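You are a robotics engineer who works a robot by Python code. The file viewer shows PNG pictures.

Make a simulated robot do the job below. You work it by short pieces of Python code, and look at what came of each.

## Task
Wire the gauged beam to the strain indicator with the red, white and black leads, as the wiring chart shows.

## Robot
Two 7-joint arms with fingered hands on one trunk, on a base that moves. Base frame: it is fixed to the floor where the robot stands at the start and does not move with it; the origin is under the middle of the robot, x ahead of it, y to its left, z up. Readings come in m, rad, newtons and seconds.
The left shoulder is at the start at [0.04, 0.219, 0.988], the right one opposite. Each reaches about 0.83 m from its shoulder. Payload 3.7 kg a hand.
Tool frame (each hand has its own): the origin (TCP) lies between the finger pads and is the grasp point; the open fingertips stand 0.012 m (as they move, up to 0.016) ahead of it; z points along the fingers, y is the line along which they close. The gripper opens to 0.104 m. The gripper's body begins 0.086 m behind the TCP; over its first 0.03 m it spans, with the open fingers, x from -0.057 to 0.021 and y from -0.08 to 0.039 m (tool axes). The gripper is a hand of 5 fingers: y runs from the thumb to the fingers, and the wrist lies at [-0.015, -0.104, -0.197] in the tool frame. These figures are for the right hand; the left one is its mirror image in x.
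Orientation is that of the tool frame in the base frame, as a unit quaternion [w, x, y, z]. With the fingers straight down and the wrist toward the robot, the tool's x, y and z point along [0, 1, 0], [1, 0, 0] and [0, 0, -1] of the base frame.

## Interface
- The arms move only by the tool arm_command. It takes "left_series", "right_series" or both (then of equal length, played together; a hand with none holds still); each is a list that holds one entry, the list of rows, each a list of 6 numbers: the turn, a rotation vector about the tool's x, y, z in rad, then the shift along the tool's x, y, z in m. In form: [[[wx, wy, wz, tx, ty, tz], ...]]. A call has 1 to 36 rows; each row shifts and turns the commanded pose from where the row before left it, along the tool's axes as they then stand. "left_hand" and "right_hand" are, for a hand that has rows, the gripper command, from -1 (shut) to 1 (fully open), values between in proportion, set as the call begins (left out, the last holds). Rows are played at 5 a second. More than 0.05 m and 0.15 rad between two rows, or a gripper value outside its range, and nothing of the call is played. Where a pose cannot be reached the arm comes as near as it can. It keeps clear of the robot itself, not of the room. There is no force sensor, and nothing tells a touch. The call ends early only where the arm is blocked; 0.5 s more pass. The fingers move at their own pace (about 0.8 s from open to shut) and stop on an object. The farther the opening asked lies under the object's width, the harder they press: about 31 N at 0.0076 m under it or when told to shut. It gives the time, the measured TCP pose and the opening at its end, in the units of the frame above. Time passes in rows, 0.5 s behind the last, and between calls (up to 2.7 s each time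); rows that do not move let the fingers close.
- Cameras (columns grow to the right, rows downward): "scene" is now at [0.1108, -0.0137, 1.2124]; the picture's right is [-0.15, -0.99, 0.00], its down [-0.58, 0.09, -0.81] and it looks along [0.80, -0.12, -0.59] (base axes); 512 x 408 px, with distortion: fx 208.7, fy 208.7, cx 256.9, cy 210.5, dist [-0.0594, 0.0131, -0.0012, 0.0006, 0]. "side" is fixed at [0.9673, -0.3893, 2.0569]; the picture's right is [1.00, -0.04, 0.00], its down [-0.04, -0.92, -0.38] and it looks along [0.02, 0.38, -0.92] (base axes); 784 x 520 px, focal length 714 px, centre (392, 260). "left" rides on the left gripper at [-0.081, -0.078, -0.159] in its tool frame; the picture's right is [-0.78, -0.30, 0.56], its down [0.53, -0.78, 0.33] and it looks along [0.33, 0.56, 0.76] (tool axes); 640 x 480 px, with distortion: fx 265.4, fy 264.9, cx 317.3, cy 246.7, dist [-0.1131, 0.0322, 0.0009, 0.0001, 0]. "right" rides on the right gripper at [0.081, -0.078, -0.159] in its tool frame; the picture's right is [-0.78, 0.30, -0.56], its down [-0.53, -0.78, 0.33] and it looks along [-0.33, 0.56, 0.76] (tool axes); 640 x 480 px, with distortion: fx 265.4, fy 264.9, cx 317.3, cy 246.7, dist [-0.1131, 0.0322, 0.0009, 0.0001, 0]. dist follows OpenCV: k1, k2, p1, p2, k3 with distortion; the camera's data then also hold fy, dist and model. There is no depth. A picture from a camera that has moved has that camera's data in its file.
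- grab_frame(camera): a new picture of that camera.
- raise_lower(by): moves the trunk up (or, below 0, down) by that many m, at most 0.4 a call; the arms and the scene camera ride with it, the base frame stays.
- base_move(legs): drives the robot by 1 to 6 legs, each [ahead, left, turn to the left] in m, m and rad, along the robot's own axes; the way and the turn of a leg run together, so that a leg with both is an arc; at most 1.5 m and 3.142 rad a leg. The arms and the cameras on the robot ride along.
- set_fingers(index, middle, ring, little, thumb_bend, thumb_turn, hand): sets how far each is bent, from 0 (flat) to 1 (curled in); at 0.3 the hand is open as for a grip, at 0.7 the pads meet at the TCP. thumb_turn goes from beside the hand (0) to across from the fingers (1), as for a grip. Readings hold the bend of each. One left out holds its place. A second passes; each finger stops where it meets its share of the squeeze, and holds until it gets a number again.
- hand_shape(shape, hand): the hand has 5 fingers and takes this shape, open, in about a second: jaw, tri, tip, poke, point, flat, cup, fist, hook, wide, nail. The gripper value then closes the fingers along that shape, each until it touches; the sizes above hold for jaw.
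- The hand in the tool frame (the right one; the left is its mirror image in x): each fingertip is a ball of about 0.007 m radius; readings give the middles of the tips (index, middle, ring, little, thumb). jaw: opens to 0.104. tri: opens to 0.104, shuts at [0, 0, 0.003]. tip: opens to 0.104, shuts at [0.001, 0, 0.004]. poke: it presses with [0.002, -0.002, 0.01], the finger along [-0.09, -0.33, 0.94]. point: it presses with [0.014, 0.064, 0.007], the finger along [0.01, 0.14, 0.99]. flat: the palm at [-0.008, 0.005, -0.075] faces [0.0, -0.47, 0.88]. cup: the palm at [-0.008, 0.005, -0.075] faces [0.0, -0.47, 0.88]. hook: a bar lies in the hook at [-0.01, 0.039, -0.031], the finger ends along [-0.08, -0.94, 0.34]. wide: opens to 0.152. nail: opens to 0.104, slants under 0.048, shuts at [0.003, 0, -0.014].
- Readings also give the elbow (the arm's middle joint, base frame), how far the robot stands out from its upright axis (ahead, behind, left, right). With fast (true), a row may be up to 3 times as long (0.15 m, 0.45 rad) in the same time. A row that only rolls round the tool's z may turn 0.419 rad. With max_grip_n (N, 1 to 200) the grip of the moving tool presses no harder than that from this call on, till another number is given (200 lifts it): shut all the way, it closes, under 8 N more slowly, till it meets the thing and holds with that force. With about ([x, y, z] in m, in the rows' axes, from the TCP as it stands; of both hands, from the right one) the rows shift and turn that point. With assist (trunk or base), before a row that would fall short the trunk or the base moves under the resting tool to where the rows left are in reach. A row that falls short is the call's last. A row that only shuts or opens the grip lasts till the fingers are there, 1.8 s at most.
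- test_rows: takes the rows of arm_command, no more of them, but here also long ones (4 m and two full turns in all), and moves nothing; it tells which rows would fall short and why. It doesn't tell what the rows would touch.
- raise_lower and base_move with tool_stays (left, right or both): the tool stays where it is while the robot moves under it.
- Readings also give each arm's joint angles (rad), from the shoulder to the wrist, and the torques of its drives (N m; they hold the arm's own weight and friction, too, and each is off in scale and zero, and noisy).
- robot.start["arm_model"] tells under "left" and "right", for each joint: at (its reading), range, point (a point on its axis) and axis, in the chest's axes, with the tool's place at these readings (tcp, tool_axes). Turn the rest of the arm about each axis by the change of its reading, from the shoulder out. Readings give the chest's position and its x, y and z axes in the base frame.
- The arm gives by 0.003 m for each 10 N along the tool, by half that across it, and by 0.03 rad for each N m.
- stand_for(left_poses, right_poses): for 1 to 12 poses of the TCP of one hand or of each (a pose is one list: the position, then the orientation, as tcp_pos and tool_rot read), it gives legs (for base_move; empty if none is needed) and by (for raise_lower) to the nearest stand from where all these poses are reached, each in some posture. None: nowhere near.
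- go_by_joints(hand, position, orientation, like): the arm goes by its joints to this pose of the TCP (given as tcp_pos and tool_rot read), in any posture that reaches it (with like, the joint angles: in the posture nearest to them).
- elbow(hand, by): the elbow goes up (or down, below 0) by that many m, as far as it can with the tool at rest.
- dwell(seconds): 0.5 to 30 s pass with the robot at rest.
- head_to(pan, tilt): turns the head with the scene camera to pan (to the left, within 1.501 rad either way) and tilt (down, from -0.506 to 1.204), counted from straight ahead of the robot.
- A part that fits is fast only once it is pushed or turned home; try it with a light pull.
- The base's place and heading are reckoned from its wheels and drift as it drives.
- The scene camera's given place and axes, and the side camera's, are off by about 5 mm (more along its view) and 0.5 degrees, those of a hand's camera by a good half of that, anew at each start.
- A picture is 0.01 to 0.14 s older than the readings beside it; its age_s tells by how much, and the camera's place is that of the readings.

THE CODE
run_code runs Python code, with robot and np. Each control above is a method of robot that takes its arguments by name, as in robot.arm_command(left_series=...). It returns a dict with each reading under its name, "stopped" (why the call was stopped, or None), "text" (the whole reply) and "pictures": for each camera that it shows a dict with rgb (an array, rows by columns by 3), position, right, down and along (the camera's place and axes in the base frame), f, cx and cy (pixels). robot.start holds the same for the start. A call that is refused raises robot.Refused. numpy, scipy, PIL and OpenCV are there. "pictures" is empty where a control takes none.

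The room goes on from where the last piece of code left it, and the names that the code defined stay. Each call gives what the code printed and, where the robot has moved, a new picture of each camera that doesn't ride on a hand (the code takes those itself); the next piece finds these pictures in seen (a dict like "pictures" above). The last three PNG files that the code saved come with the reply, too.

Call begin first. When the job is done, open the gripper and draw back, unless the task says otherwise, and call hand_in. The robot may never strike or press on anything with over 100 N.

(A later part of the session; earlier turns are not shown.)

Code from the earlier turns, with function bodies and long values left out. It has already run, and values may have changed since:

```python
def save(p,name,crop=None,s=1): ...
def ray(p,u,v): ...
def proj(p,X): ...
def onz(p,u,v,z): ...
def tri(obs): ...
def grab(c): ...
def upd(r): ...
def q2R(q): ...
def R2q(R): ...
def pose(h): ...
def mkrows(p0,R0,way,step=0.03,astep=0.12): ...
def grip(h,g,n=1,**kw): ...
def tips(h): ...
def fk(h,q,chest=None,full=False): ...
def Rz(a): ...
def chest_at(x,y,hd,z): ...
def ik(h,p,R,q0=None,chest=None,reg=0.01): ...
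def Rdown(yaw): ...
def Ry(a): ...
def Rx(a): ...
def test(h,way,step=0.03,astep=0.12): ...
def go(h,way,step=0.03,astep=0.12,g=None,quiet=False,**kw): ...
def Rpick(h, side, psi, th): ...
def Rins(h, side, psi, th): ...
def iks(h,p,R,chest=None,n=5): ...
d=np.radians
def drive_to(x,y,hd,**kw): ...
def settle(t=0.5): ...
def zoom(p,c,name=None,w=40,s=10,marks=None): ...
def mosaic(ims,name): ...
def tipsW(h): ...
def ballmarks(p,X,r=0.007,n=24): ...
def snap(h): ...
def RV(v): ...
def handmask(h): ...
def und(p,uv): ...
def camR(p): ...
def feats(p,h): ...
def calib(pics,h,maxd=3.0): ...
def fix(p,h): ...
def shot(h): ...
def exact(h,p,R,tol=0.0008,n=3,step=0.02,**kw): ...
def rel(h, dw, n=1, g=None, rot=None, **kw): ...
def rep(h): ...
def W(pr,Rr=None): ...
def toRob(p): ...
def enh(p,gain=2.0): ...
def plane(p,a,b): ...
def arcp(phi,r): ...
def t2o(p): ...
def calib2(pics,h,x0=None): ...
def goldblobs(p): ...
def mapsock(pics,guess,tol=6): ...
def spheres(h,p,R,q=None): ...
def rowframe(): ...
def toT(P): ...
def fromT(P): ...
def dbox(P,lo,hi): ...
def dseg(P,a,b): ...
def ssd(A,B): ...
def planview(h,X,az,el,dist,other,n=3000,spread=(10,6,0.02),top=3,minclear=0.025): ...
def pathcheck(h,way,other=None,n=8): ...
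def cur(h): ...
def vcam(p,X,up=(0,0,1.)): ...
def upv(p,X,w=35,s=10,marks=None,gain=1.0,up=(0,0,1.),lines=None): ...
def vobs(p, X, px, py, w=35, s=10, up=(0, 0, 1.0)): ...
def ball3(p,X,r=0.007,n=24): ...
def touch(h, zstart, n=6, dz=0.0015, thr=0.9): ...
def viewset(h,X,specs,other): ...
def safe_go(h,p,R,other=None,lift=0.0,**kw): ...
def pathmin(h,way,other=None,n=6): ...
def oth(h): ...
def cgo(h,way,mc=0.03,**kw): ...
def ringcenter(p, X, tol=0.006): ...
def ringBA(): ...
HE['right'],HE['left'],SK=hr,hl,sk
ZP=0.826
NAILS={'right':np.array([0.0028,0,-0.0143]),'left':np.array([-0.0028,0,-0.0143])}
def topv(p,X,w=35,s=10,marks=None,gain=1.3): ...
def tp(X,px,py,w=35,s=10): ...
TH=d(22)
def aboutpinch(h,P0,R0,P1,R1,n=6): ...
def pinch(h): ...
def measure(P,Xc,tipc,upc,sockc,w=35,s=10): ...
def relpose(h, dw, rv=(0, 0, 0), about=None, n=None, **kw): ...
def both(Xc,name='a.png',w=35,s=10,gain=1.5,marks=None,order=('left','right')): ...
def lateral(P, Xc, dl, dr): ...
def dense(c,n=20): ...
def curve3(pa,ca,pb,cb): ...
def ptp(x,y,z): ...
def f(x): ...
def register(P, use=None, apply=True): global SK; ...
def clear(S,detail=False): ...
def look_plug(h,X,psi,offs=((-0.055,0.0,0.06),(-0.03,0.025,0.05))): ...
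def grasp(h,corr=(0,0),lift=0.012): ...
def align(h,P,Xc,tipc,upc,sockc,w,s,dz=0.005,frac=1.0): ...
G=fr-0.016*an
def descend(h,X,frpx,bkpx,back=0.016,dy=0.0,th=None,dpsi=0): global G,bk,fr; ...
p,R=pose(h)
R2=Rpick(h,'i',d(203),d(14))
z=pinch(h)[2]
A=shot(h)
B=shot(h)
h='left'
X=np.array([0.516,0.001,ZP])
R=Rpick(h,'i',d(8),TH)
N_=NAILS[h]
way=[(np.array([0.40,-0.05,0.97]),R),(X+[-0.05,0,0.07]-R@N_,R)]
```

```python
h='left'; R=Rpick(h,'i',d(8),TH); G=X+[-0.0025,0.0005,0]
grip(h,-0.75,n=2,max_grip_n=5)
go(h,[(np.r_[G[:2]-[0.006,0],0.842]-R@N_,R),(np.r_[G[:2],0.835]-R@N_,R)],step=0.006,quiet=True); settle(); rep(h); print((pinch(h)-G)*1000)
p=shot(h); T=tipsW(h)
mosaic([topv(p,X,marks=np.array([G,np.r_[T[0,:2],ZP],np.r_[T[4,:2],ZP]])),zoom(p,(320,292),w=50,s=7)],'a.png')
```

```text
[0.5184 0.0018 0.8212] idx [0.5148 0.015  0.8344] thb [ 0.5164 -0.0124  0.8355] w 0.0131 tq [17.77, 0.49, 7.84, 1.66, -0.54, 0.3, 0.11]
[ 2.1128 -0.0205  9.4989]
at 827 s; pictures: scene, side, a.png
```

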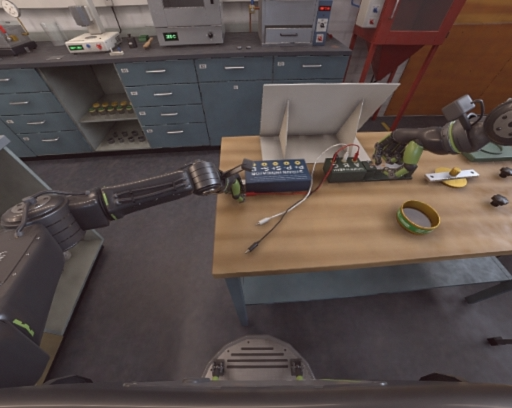

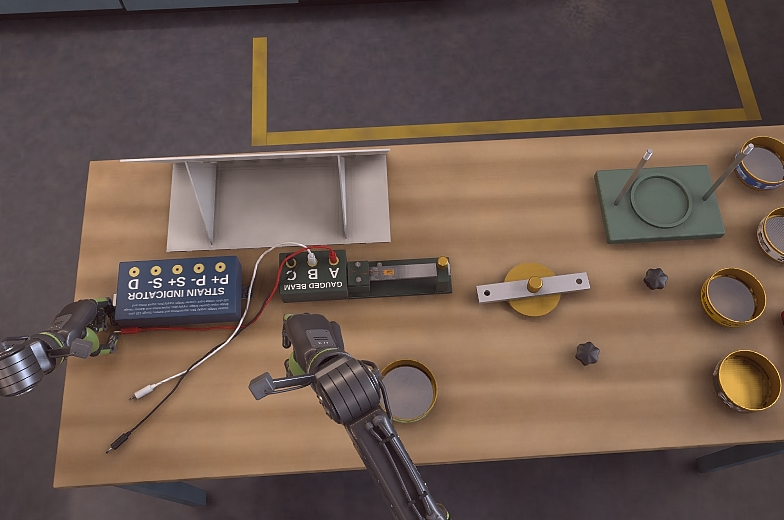

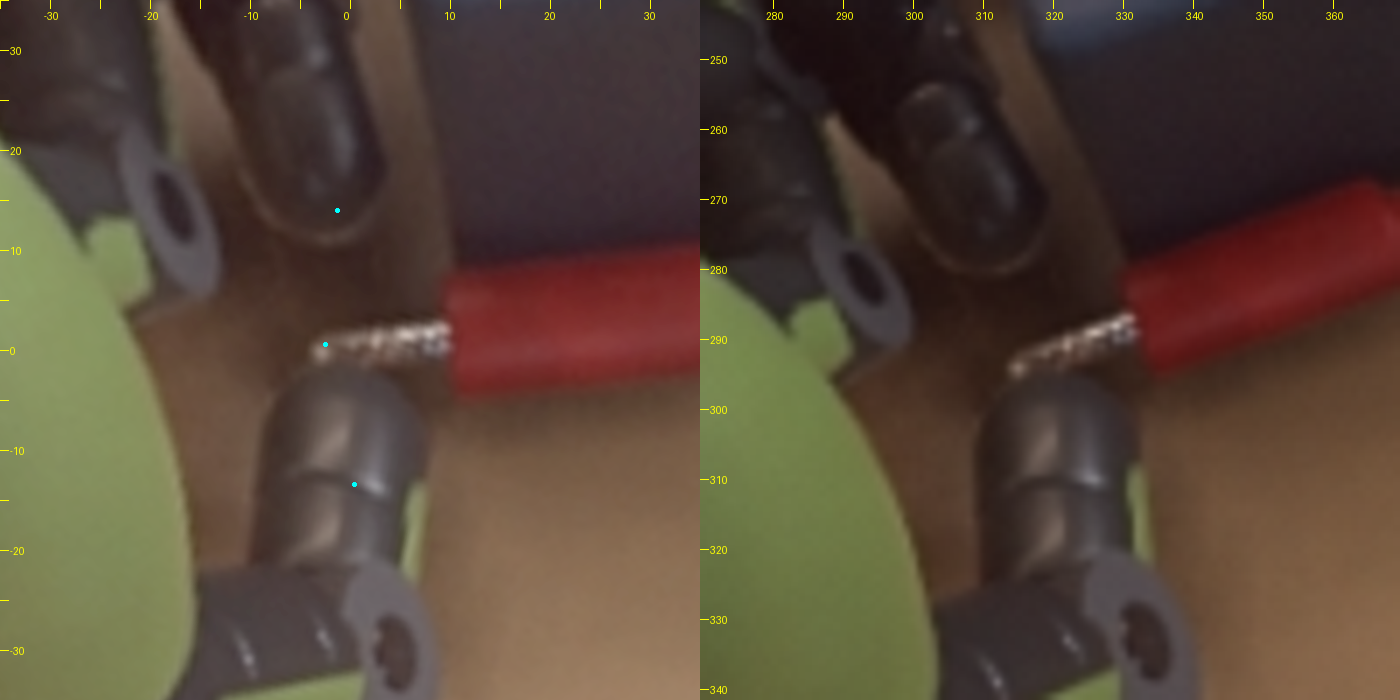

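```python
grasp('left',(2.0,0.0),lift=0.0025)
rel('left',[0.0,-0.015,0],n=4); rep('left'); p=shot('left'); save(p,'b.png',s=1.5)
mosaic([topv(p,X+[0.01,-0.01,0])],'c.png')
```

```text
z 0.8306 tq 17.39
  z 0.8299 tq 17.2
  z 0.8284 tq 17.64
  z 0.8282 tq 16.16
[0.5197 0.0007 0.8132] idx [0.5176 0.0051 0.8273] thb [ 0.5176 -0.0081  0.8296] w 0.0007 tq [16.83, 0.14, 6.94, 1.19, -0.48, 0.3, 0.14]
[0.5199 0.0016 0.8144] idx [0.5178 0.006  0.8285] thb [ 0.5178 -0.0072  0.8308] w 0.0004 tq [17.92, 0.72, 7.52, 1.12, -0.51, 0.17, 0.15]
[ 0.5203 -0.0125  0.8145] idx [ 0.5181 -0.0081  0.8286] thb [ 0.5182 -0.0213  0.8309] w 0.0004 tq [16.55, 0.9, 6.88, 1.5, -0.66, 0.17, 0.14]
at 834 s; pictures: scene, side, a.png, b.png, c.png
```

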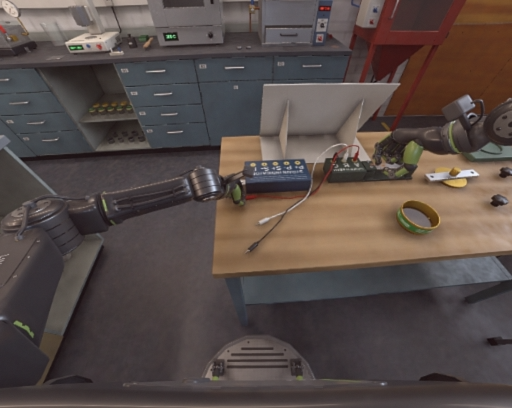

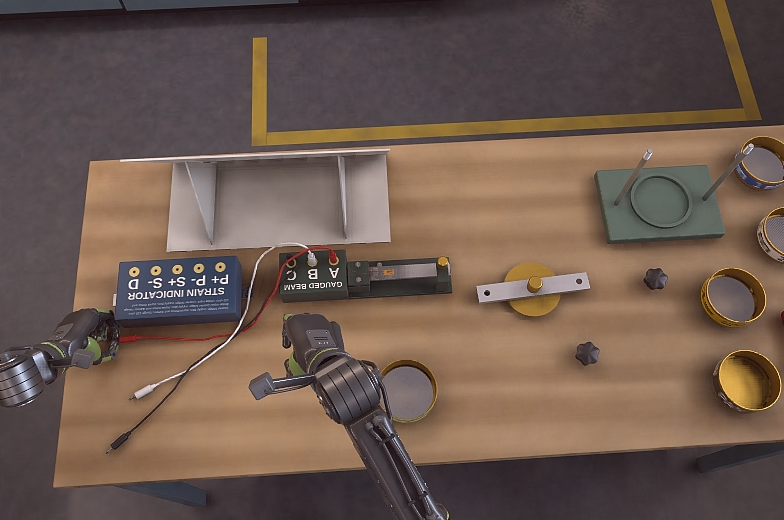

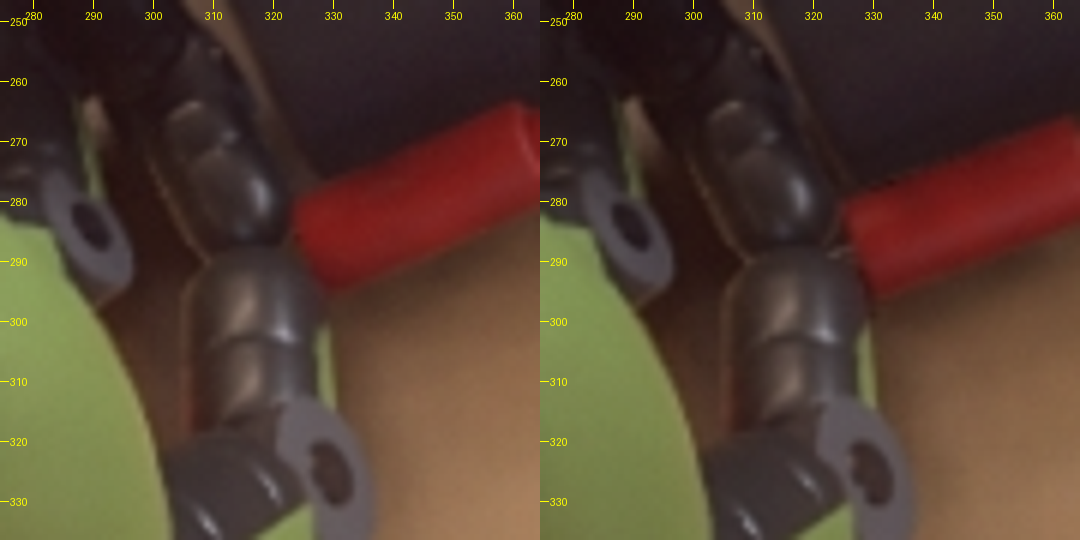

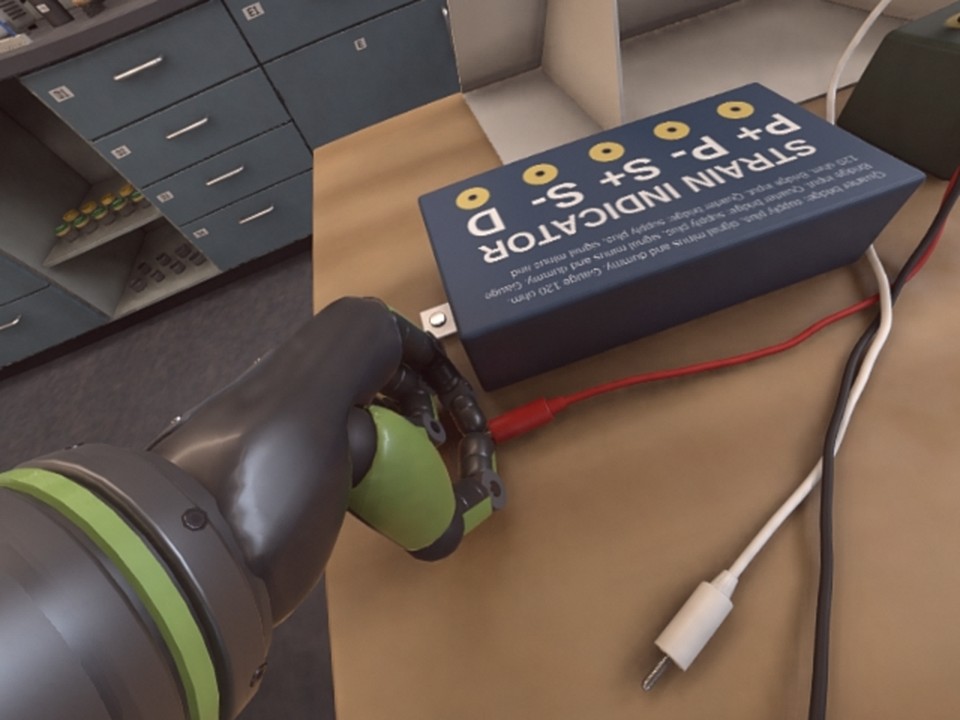

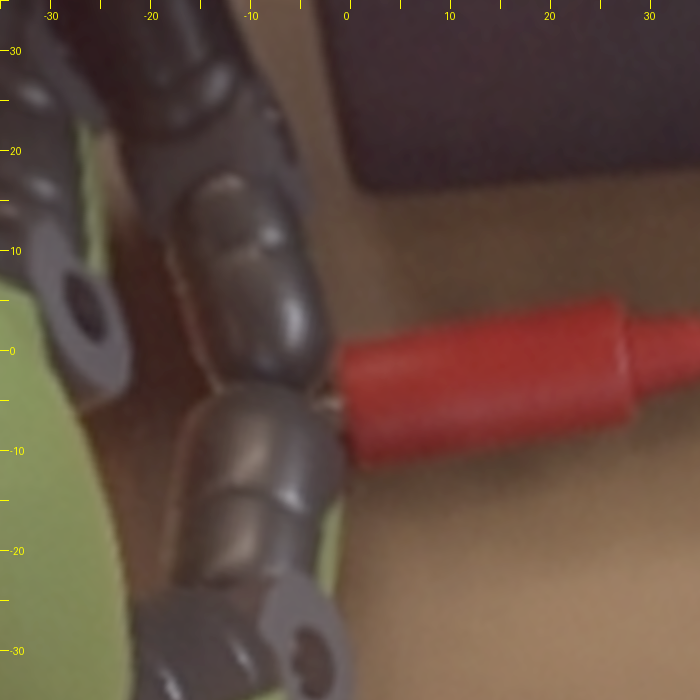

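```python
h='left'; p,R=pose(h); N0=pinch(h); R2=Rpick(h,'i',d(17),TH); z=0.8288
way=aboutpinch(h,np.r_[N0[:2],z],R,np.array([0.520,-0.038,z]),R2,n=2)+[(np.array([0.526,-0.058,z])-R2@N_,R2)]
go(h,way,step=0.004,quiet=True); rep(h); A=shot(h)
grip(h,-0.8,n=3,max_grip_n=5); rel(h,[-0.012,-0.003,0.012],n=2); rel(h,[-0.03,0,0.03],n=2); B=shot(h)
save(B,'b.png',s=1.5); mosaic([topv(p,np.array([0.55,-0.045,ZP]),w=70,s=5) for p in (A,B)],'a.png')
```

```text
[ 0.5281 -0.058   0.814 ] idx [ 0.5253 -0.0541  0.8281] thb [ 0.5276 -0.0671  0.8304] w 0.0001 tq [15.41, 0.29, 6.78, 1.64, -0.77, 0.05, 0.18]
at 840 s; pictures: scene, side, b.png, a.png
```

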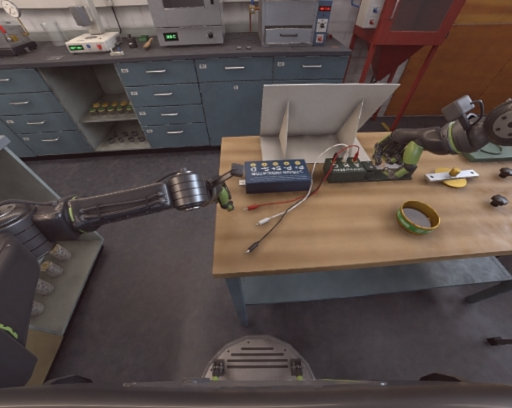

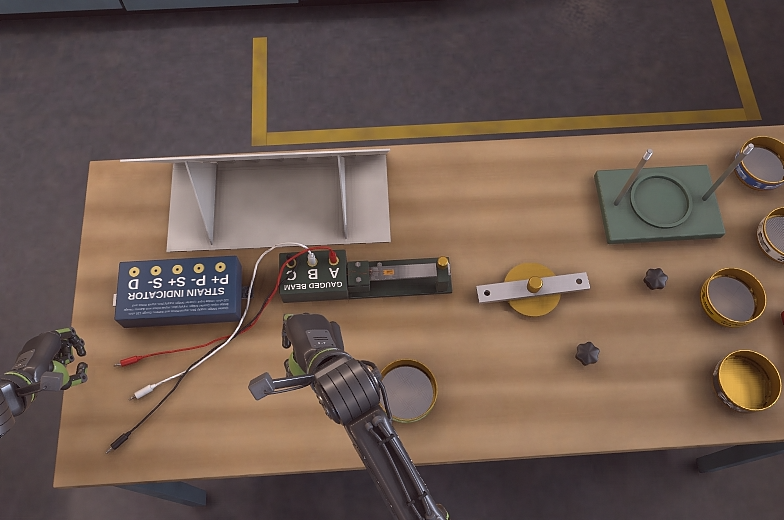

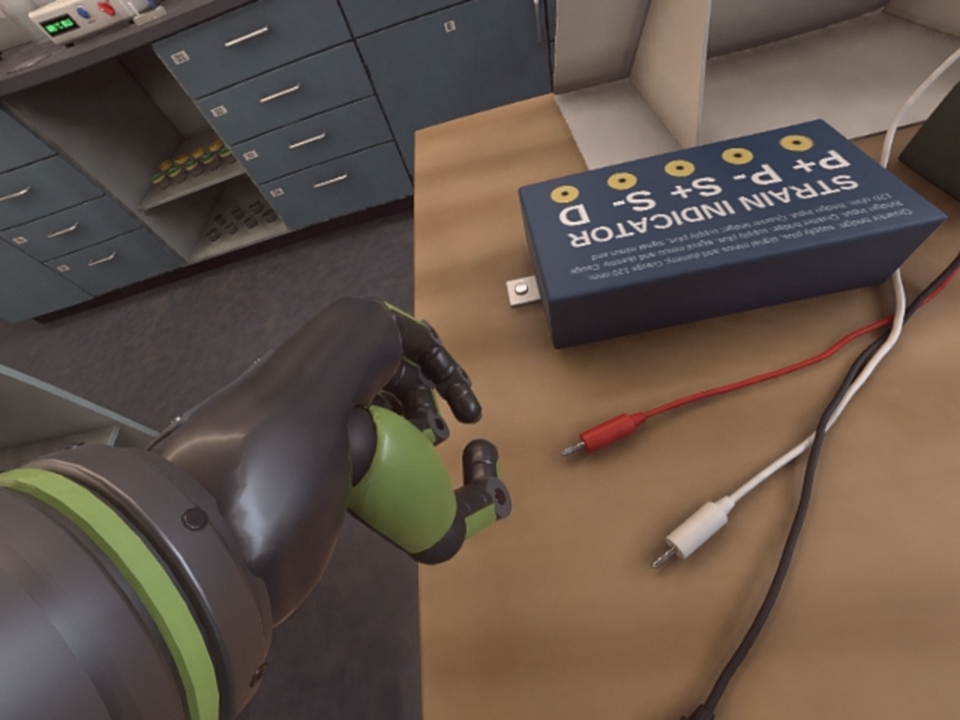

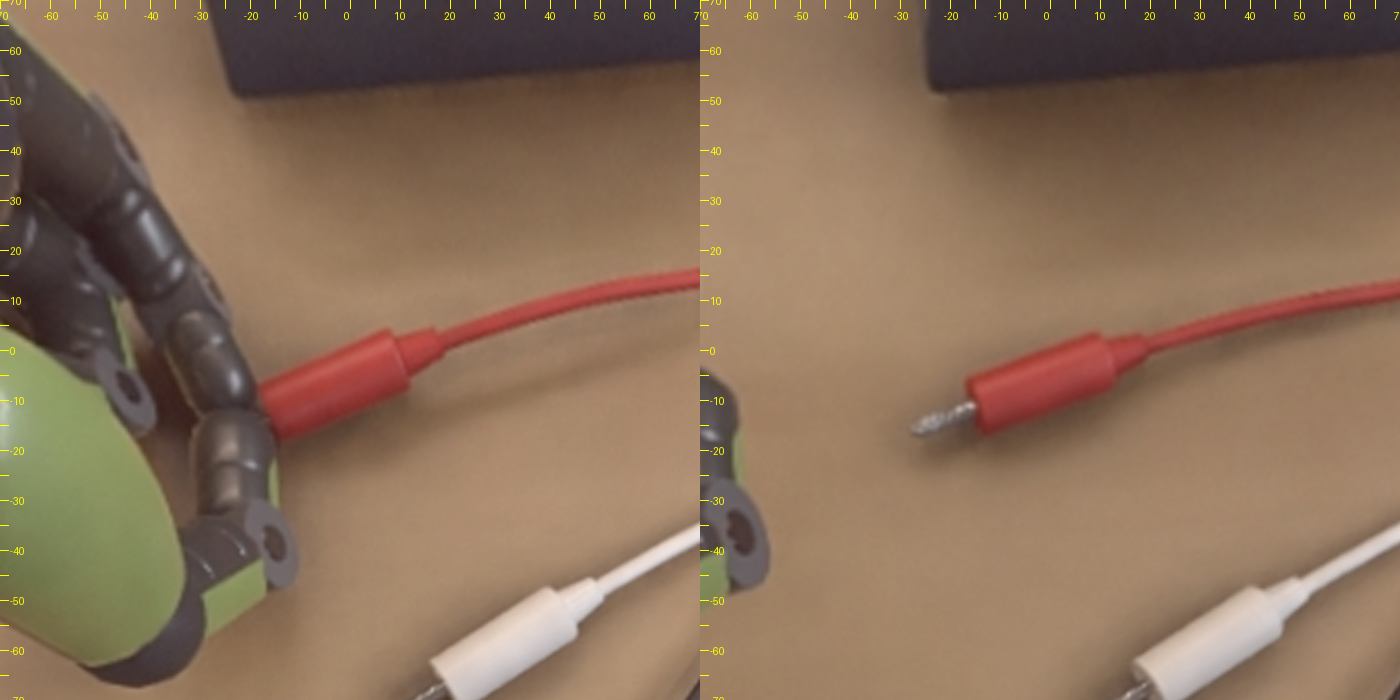

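```python
p,R=pose('left'); cgo('left',[(np.array([0.27,-0.05,0.95]),R)],quiet=True)
h='right'; X=np.array([0.548,-0.0515,ZP]); grip(h,-0.65,max_grip_n=5)
P=look_plug(h,X,d(199),offs=((-0.055,-0.005,0.065),(-0.032,0.0,0.05)))
```

```text
at 849 s; pictures: scene, side, a.png, b.png
```

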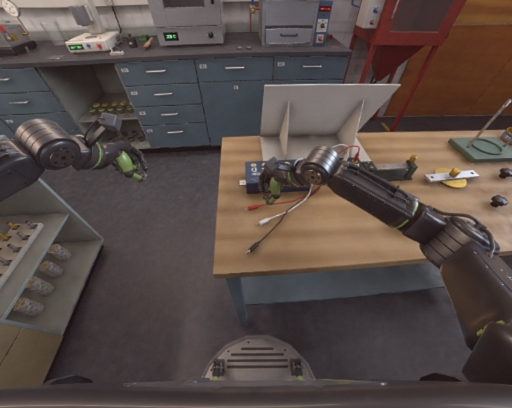

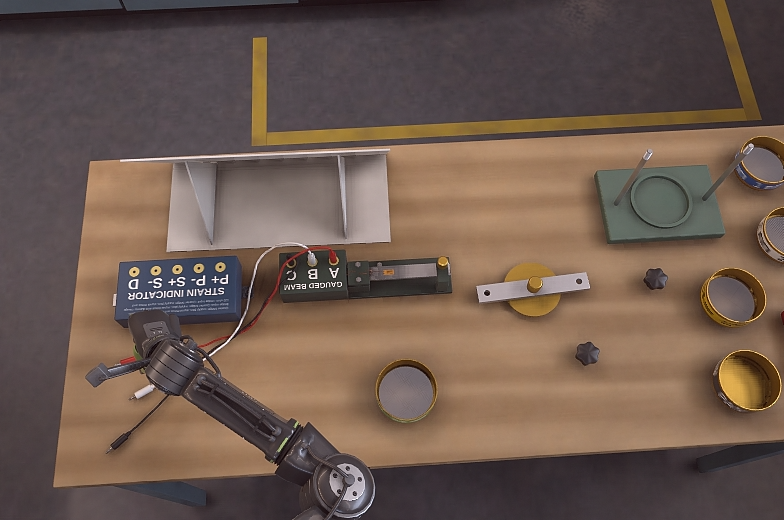

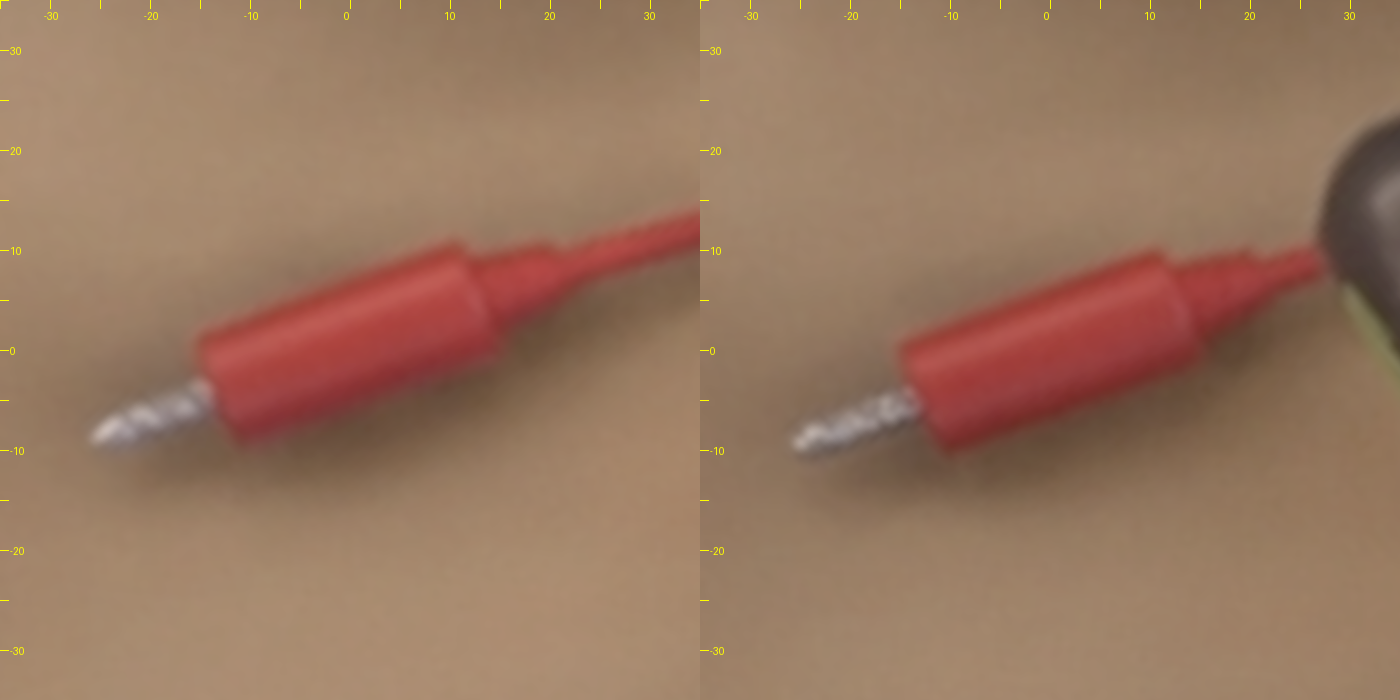

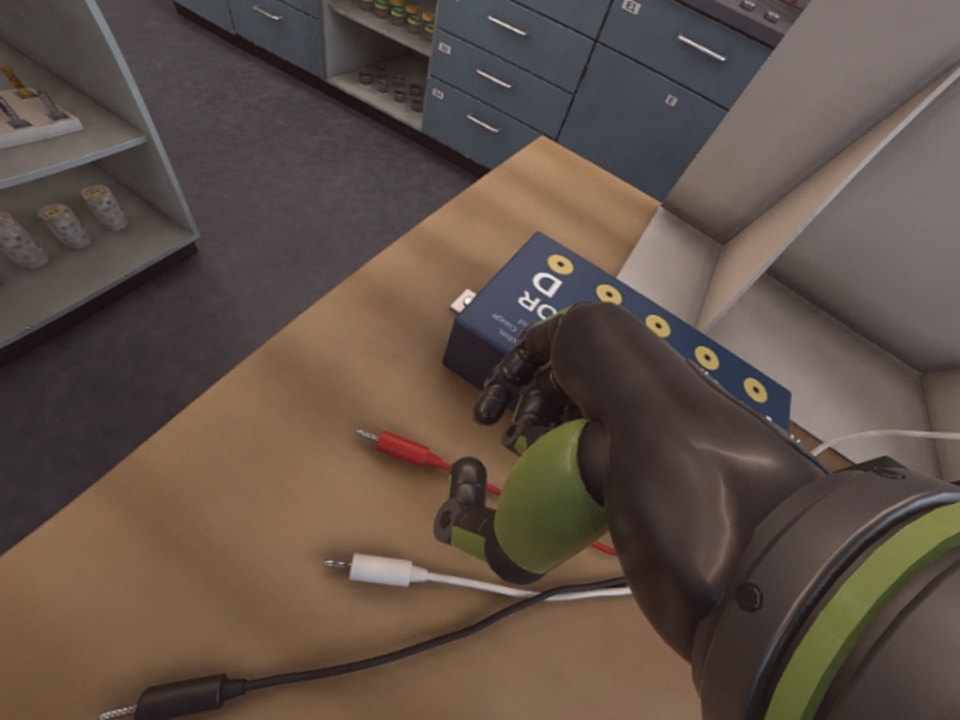

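```python
p=descend('right',X,(220,396),(483,300),back=0.017); rep('right')
```

```text
G [ 0.551  -0.0503  0.826 ] -159.94695664434053 {'table': (-0.0, 0), 'ind': (0.019, 3), 'brace': (0.184, 10), 'beam': (0.196, 11)}
err [ 0.127  -0.5887  1.3075]
[ 0.5485 -0.0518  0.827 ] idx [ 0.5447 -0.0363  0.8408] thb [ 0.5572 -0.0666  0.8419] w 0.0181 tq [15.09, -0.5, 4.79, 2.04, -0.2, 1.14, -0.13]
at 851 s; pictures: scene, side, a.png, b.png
```

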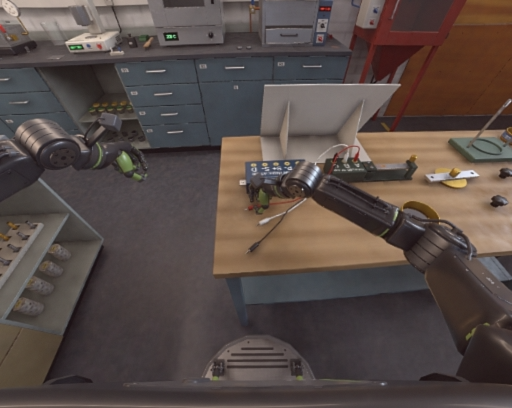

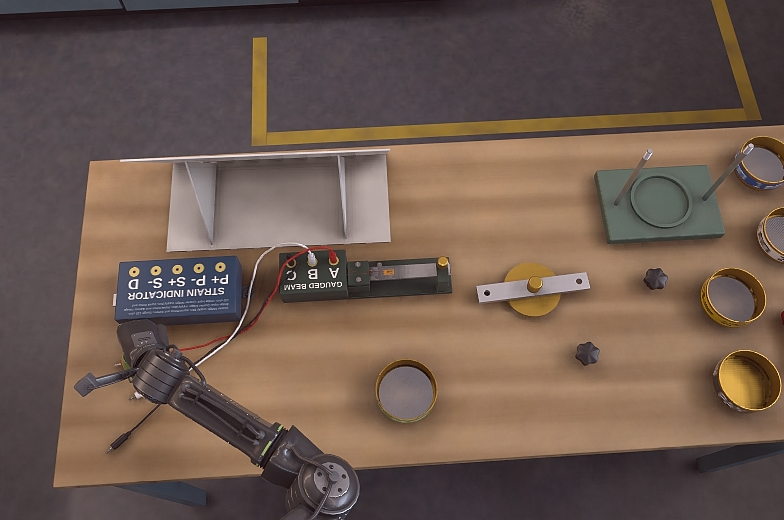

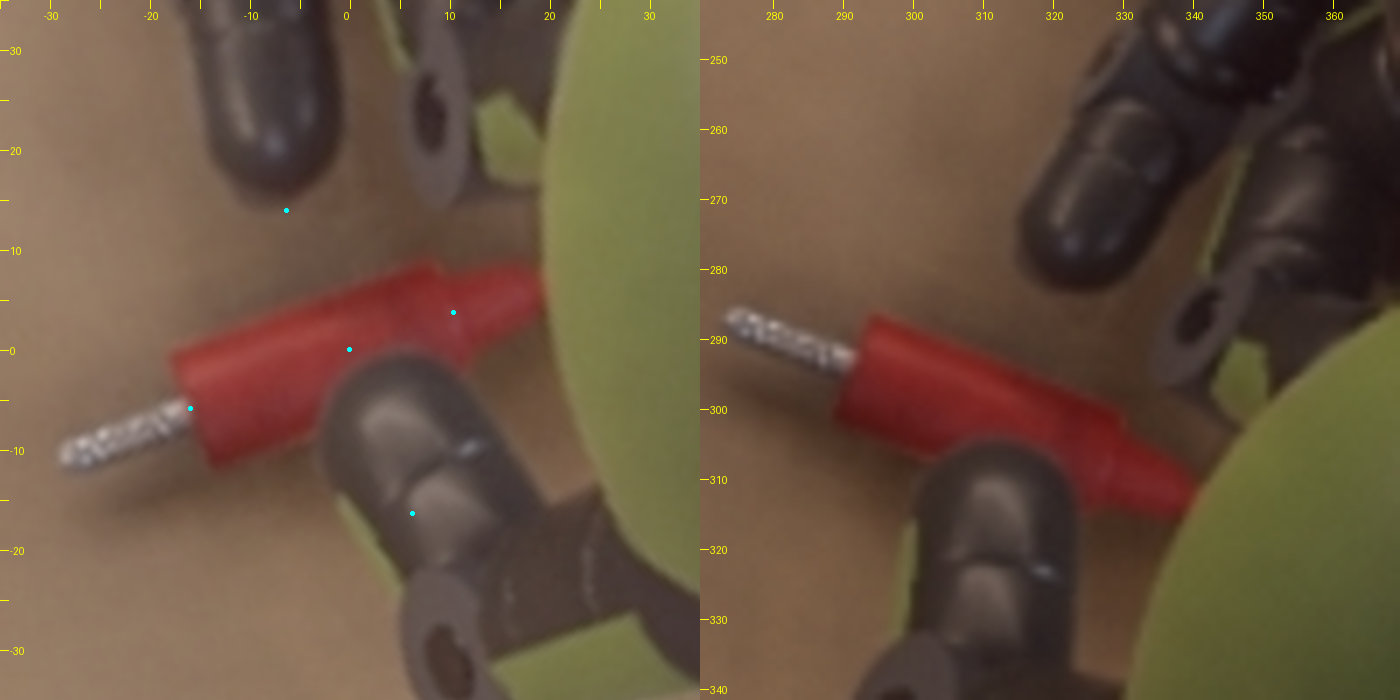

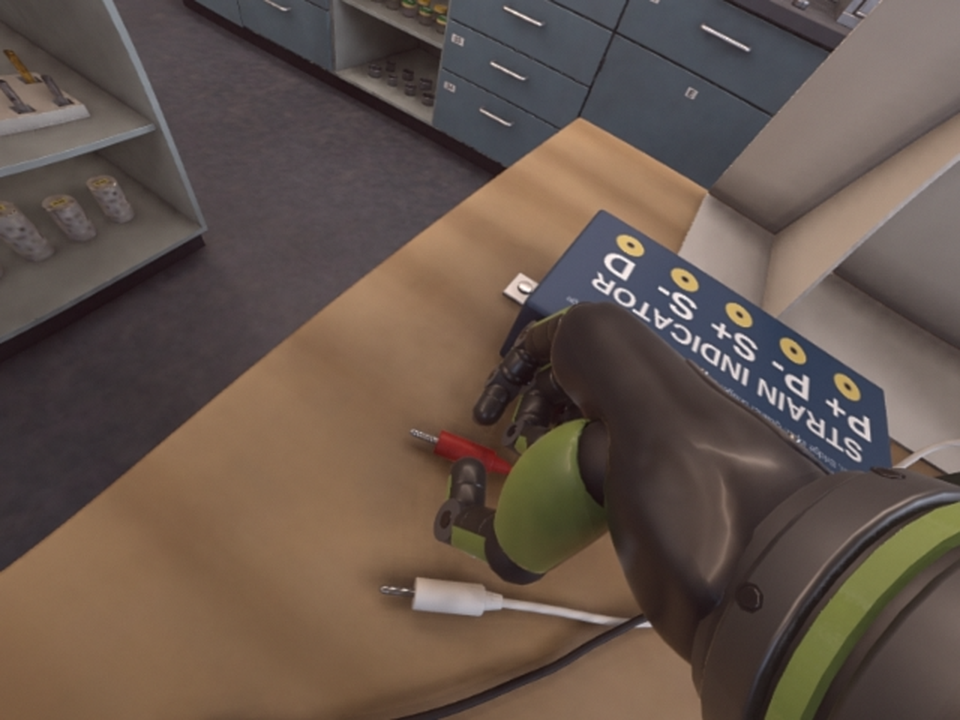

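```python
grasp('right',(-0.3,0.3))
```

```text
z 0.8309 tq 14.94
  z 0.8294 tq 14.76
  z 0.828 tq 14.09
  z 0.8277 tq 13.34
[ 0.5486 -0.0503  0.8123] idx [ 0.5474 -0.0402  0.8268] thb [ 0.5558 -0.0615  0.8278] w 0.0082 tq [13.53, 0.62, 3.41, 1.79, -0.08, 0.44, -0.16]
[ 0.5461 -0.0527  0.8228] idx [ 0.5447 -0.0422  0.8366] thb [ 0.5536 -0.0635  0.838 ] w 0.0078 tq [15.36, -0.13, 4.81, 1.52, -0.06, 1.19, -0.1]
at 857 s; pictures: scene, side, a.png
```

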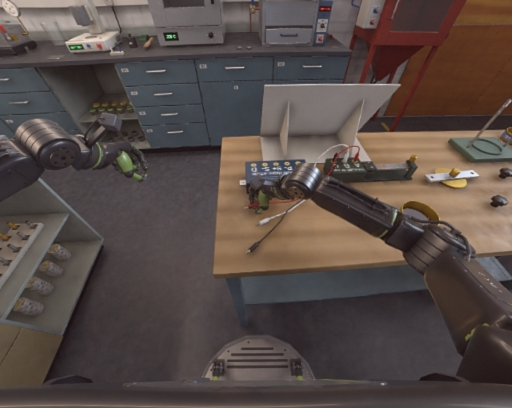

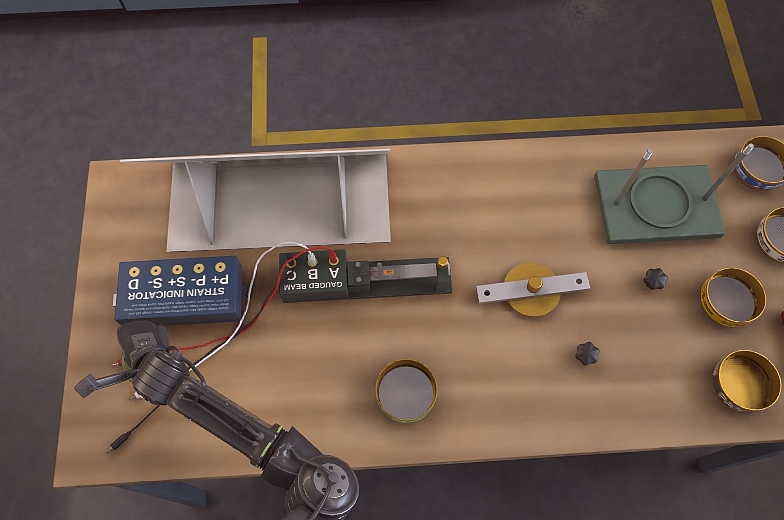

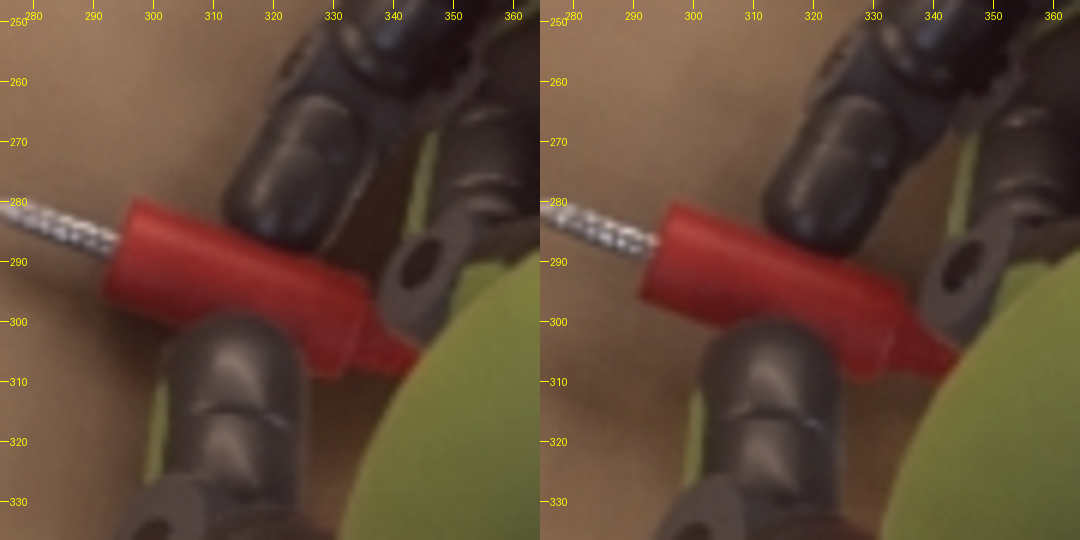

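```python
h='right'; p0,R0=pose(h); N0=pinch(h); N_=NAILS[h]
Ri=Rins(h,'i',d(55),TH)
P1=N0+[0.018,-0.003,0.05]; P2=np.array([0.63,0.03,0.955]); P3=SK['P+']+[-0.005,-0.003,0.075]; P4=SK['P+']+[0,0,0.055]
way=[(P1-R0@N_,R0)]+aboutpinch(h,P1,R0,P2,Ri,n=8)+[(P3-Ri@N_,Ri),(P4-Ri@N_,Ri)]
for pp,RR in way: print(clear(spheres(h,pp,RR),True))
wc,wo,we=pathmin(h,way,oth(h)); print(wc,wo,we)
if wc>0.005 and wo>0.03 and we<0.01:
    go(h,way[:1],step=0.01,quiet=True); A=shot(h)
    go(h,way[1:9],step=0.015,astep=0.08,quiet=True); B=shot(h); rep(h)
    go(h,way[9:],step=0.012,quiet=True); settle(); C=shot(h); rep(h)
    mosaic([zoom(enh(p,1.1),(320,292),w=50,s=4) for p in (A,B,C)],'a.png'); save(C,'b.png',s=1.5)
```

```text
{'ind': (0.043, 2), 'table': (0.058, 1), 'beam': (0.197, 10), 'brace': (0.201, 10)}
{'ind': (0.043, 2), 'table': (0.066, 1), 'brace': (0.197, 7), 'beam': (0.199, 7)}
{'ind': (0.045, 2), 'table': (0.074, 1), 'brace': (0.194, 7), 'beam': (0.201, 7)}
{'ind': (0.049, 0), 'table': (0.082, 1), 'brace': (0.192, 7), 'beam': (0.206, 7)}
{'ind': (0.052, 0), 'table': (0.09, 8), 'brace': (0.191, 7), 'chart': (0.203, 10)}
{'ind': (0.057, 0), 'table': (0.098, 8), 'brace': (0.189, 2), 'beam': (0.201, 8)}
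{'ind': (0.063, 0), 'table': (0.107, 8), 'brace': (0.181, 0), 'beam': (0.19, 8)}
{'ind': (0.07, 0), 'table': (0.104, 14), 'brace': (0.173, 0), 'beam': (0.18, 8)}
{'ind': (0.078, 0), 'table': (0.084, 14), 'brace': (0.164, 0), 'beam': (0.172, 8)}
{'ind': (0.067, 0), 'table': (0.073, 14), 'brace': (0.075, 2), 'plugC': (0.1, 8)}
{'ind': (0.047, 0), 'table': (0.053, 14), 'brace': (0.066, 2), 'beam': (0.085, 8)}
0.016731568145319738 0.20190556564841877 1.0958832758784188e-05
[0.638  0.0419 0.9534] idx [0.622  0.0368 0.9554] thb [0.6404 0.0218 0.9556] w 0.007 tq [16.77, -0.7, 4.92, -0.22, -0.8, 0.0, -0.03]
[0.7067 0.1227 0.9197] idx [0.6906 0.1178 0.9217] thb [0.7089 0.1025 0.9217] w 0.007 tq [17.32, 0.14, 5.12, 0.22, -0.69, -0.13, -0.01]
at 867 s; pictures: scene, side, a.png, b.png
```

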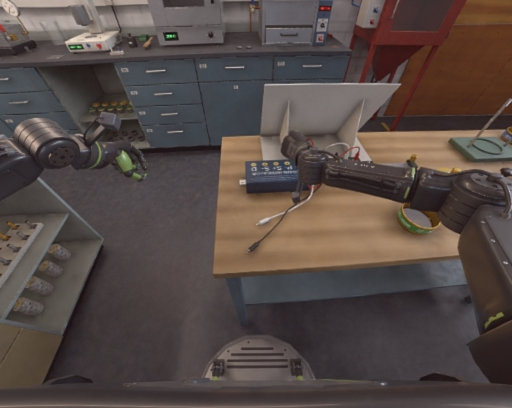

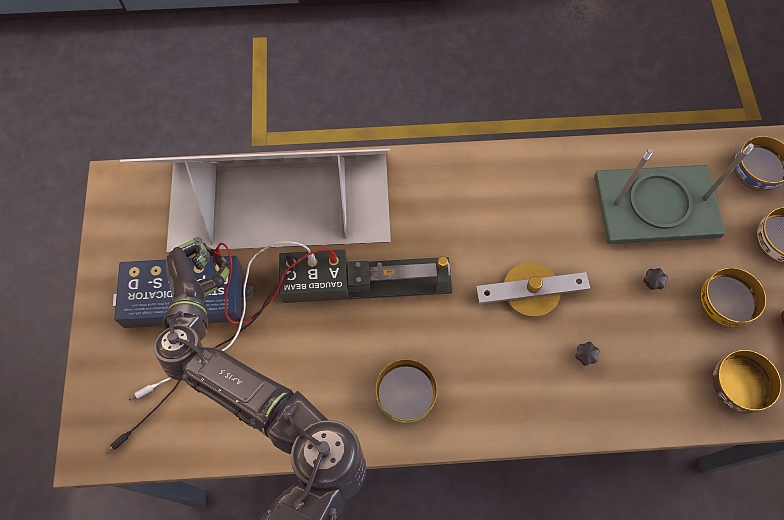

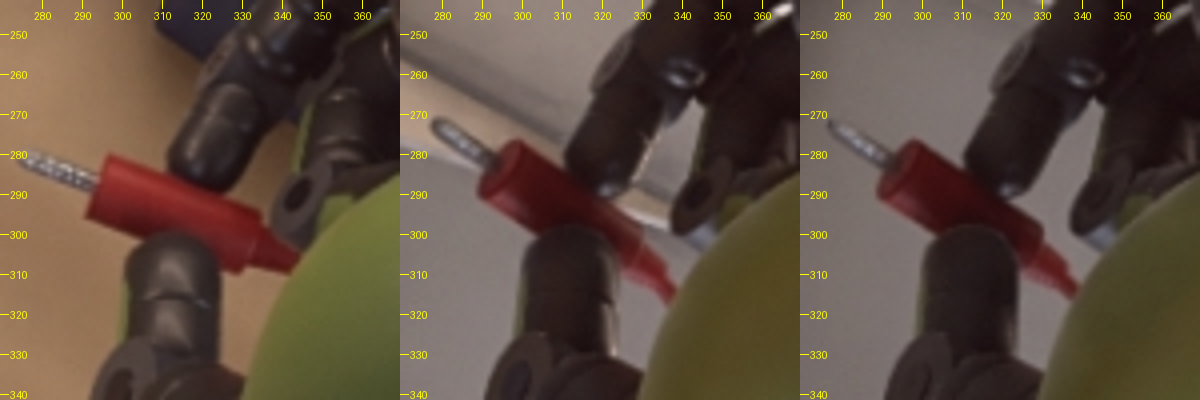

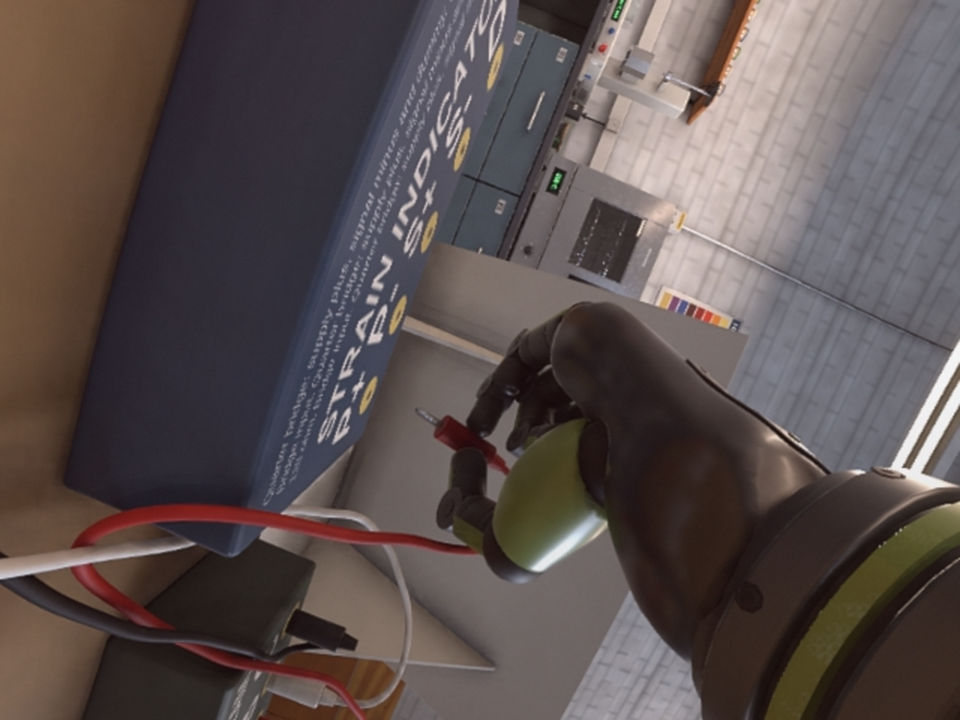

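```python
def SRfor(n,R):
    out=[]
    for dz in (0.025,0.06):
        p_=SK[n]+[0,0,dz]-R@NAILS['right']; out.append(spheres('right',p_,R,ik('right',p_,R)[0]))
    return np.vstack(out)
SR=SRfor('P+',Ri)
V=planview('left',SK['P+']+[0,0,0.01],195,13,0.22,SR,n=16000,spread=(10,3,0.03),minclear=0.022,top=4)
```

```text
7.3 (207, 13, 0.217, 432, 79) [0.5608 0.2035 0.9062] [ 1.45  0.07 -1.96  0.53  0.43  0.3   0.71] {'ind': (0.036, 14), 'chart': (0.056, 7), 'brace': (0.061, 2), 'table': (0.067, 8)} 0.056
7.6 (206, 13, 0.246, 537, 157) [0.5417 0.1926 0.9304] [ 1.3   0.2  -1.61  0.58  0.58  0.5   0.61] {'ind': (0.052, 9), 'chart': (0.068, 2), 'table': (0.076, 8), 'brace': (0.1, 2)} 0.097
7.6 (210, 14, 0.201, 360, 66) [0.5694 0.2014 0.8813] [ 1.27 -0.06 -1.    0.4   1.54 -0.47 -1.47] {'ind': (0.031, 14), 'brace': (0.043, 3), 'table': (0.053, 8), 'chart': (0.057, 7)} 0.032
7.6 (207, 13, 0.207, 374, 72) [0.5731 0.2054 0.8994] [ 1.24 -0.04 -0.9   0.45  1.6  -0.47 -1.67] {'ind': (0.03, 14), 'brace': (0.044, 2), 'chart': (0.05, 7), 'table': (0.068, 8)} 0.032
at 867 s; pictures: none, as the robot has not moved
```

```python
pv,Rv=V[1]
way=[(pv+[-0.13,-0.06,0.04],Rv),(pv+[-0.04,-0.01,0.02],Rv),(pv,Rv)]
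pathcheck('left',way,oth('left'))
ok=cgo('left',way,mc=0.025,quiet=True); settle()
Xc=SK['P+']+[0,0,0.03]
P=both(Xc,'a.png',w=50,s=7); save(P[0],'b.png',s=1.5); rep('right')
```

```text
path left clear {'ind': (0.052, 9), 'chart': (0.068, 2), 'table': (0.076, 8), 'brace': (0.1, 2)} other 0.098 ikerr 0.0001 qend [ 1.27  0.19 -1.5   0.58  0.42  0.48  0.67]
left at [0.5452 0.1924 0.9274] err [ 0.0035 -0.0002 -0.003 ] 0.003 q [1.278, 0.199, -1.524, 0.588, 0.456, 0.483, 0.654] elbow [0.3014, -0.2389, 1.0355]
[0.7096 0.1239 0.9205] idx [0.6935 0.119  0.9226] thb [0.7118 0.1037 0.9225] w 0.007 tq [17.2, -0.25, 5.46, -0.16, -0.72, -0.06, 0.04]
at 872 s; pictures: scene, side, a.png, b.png
```

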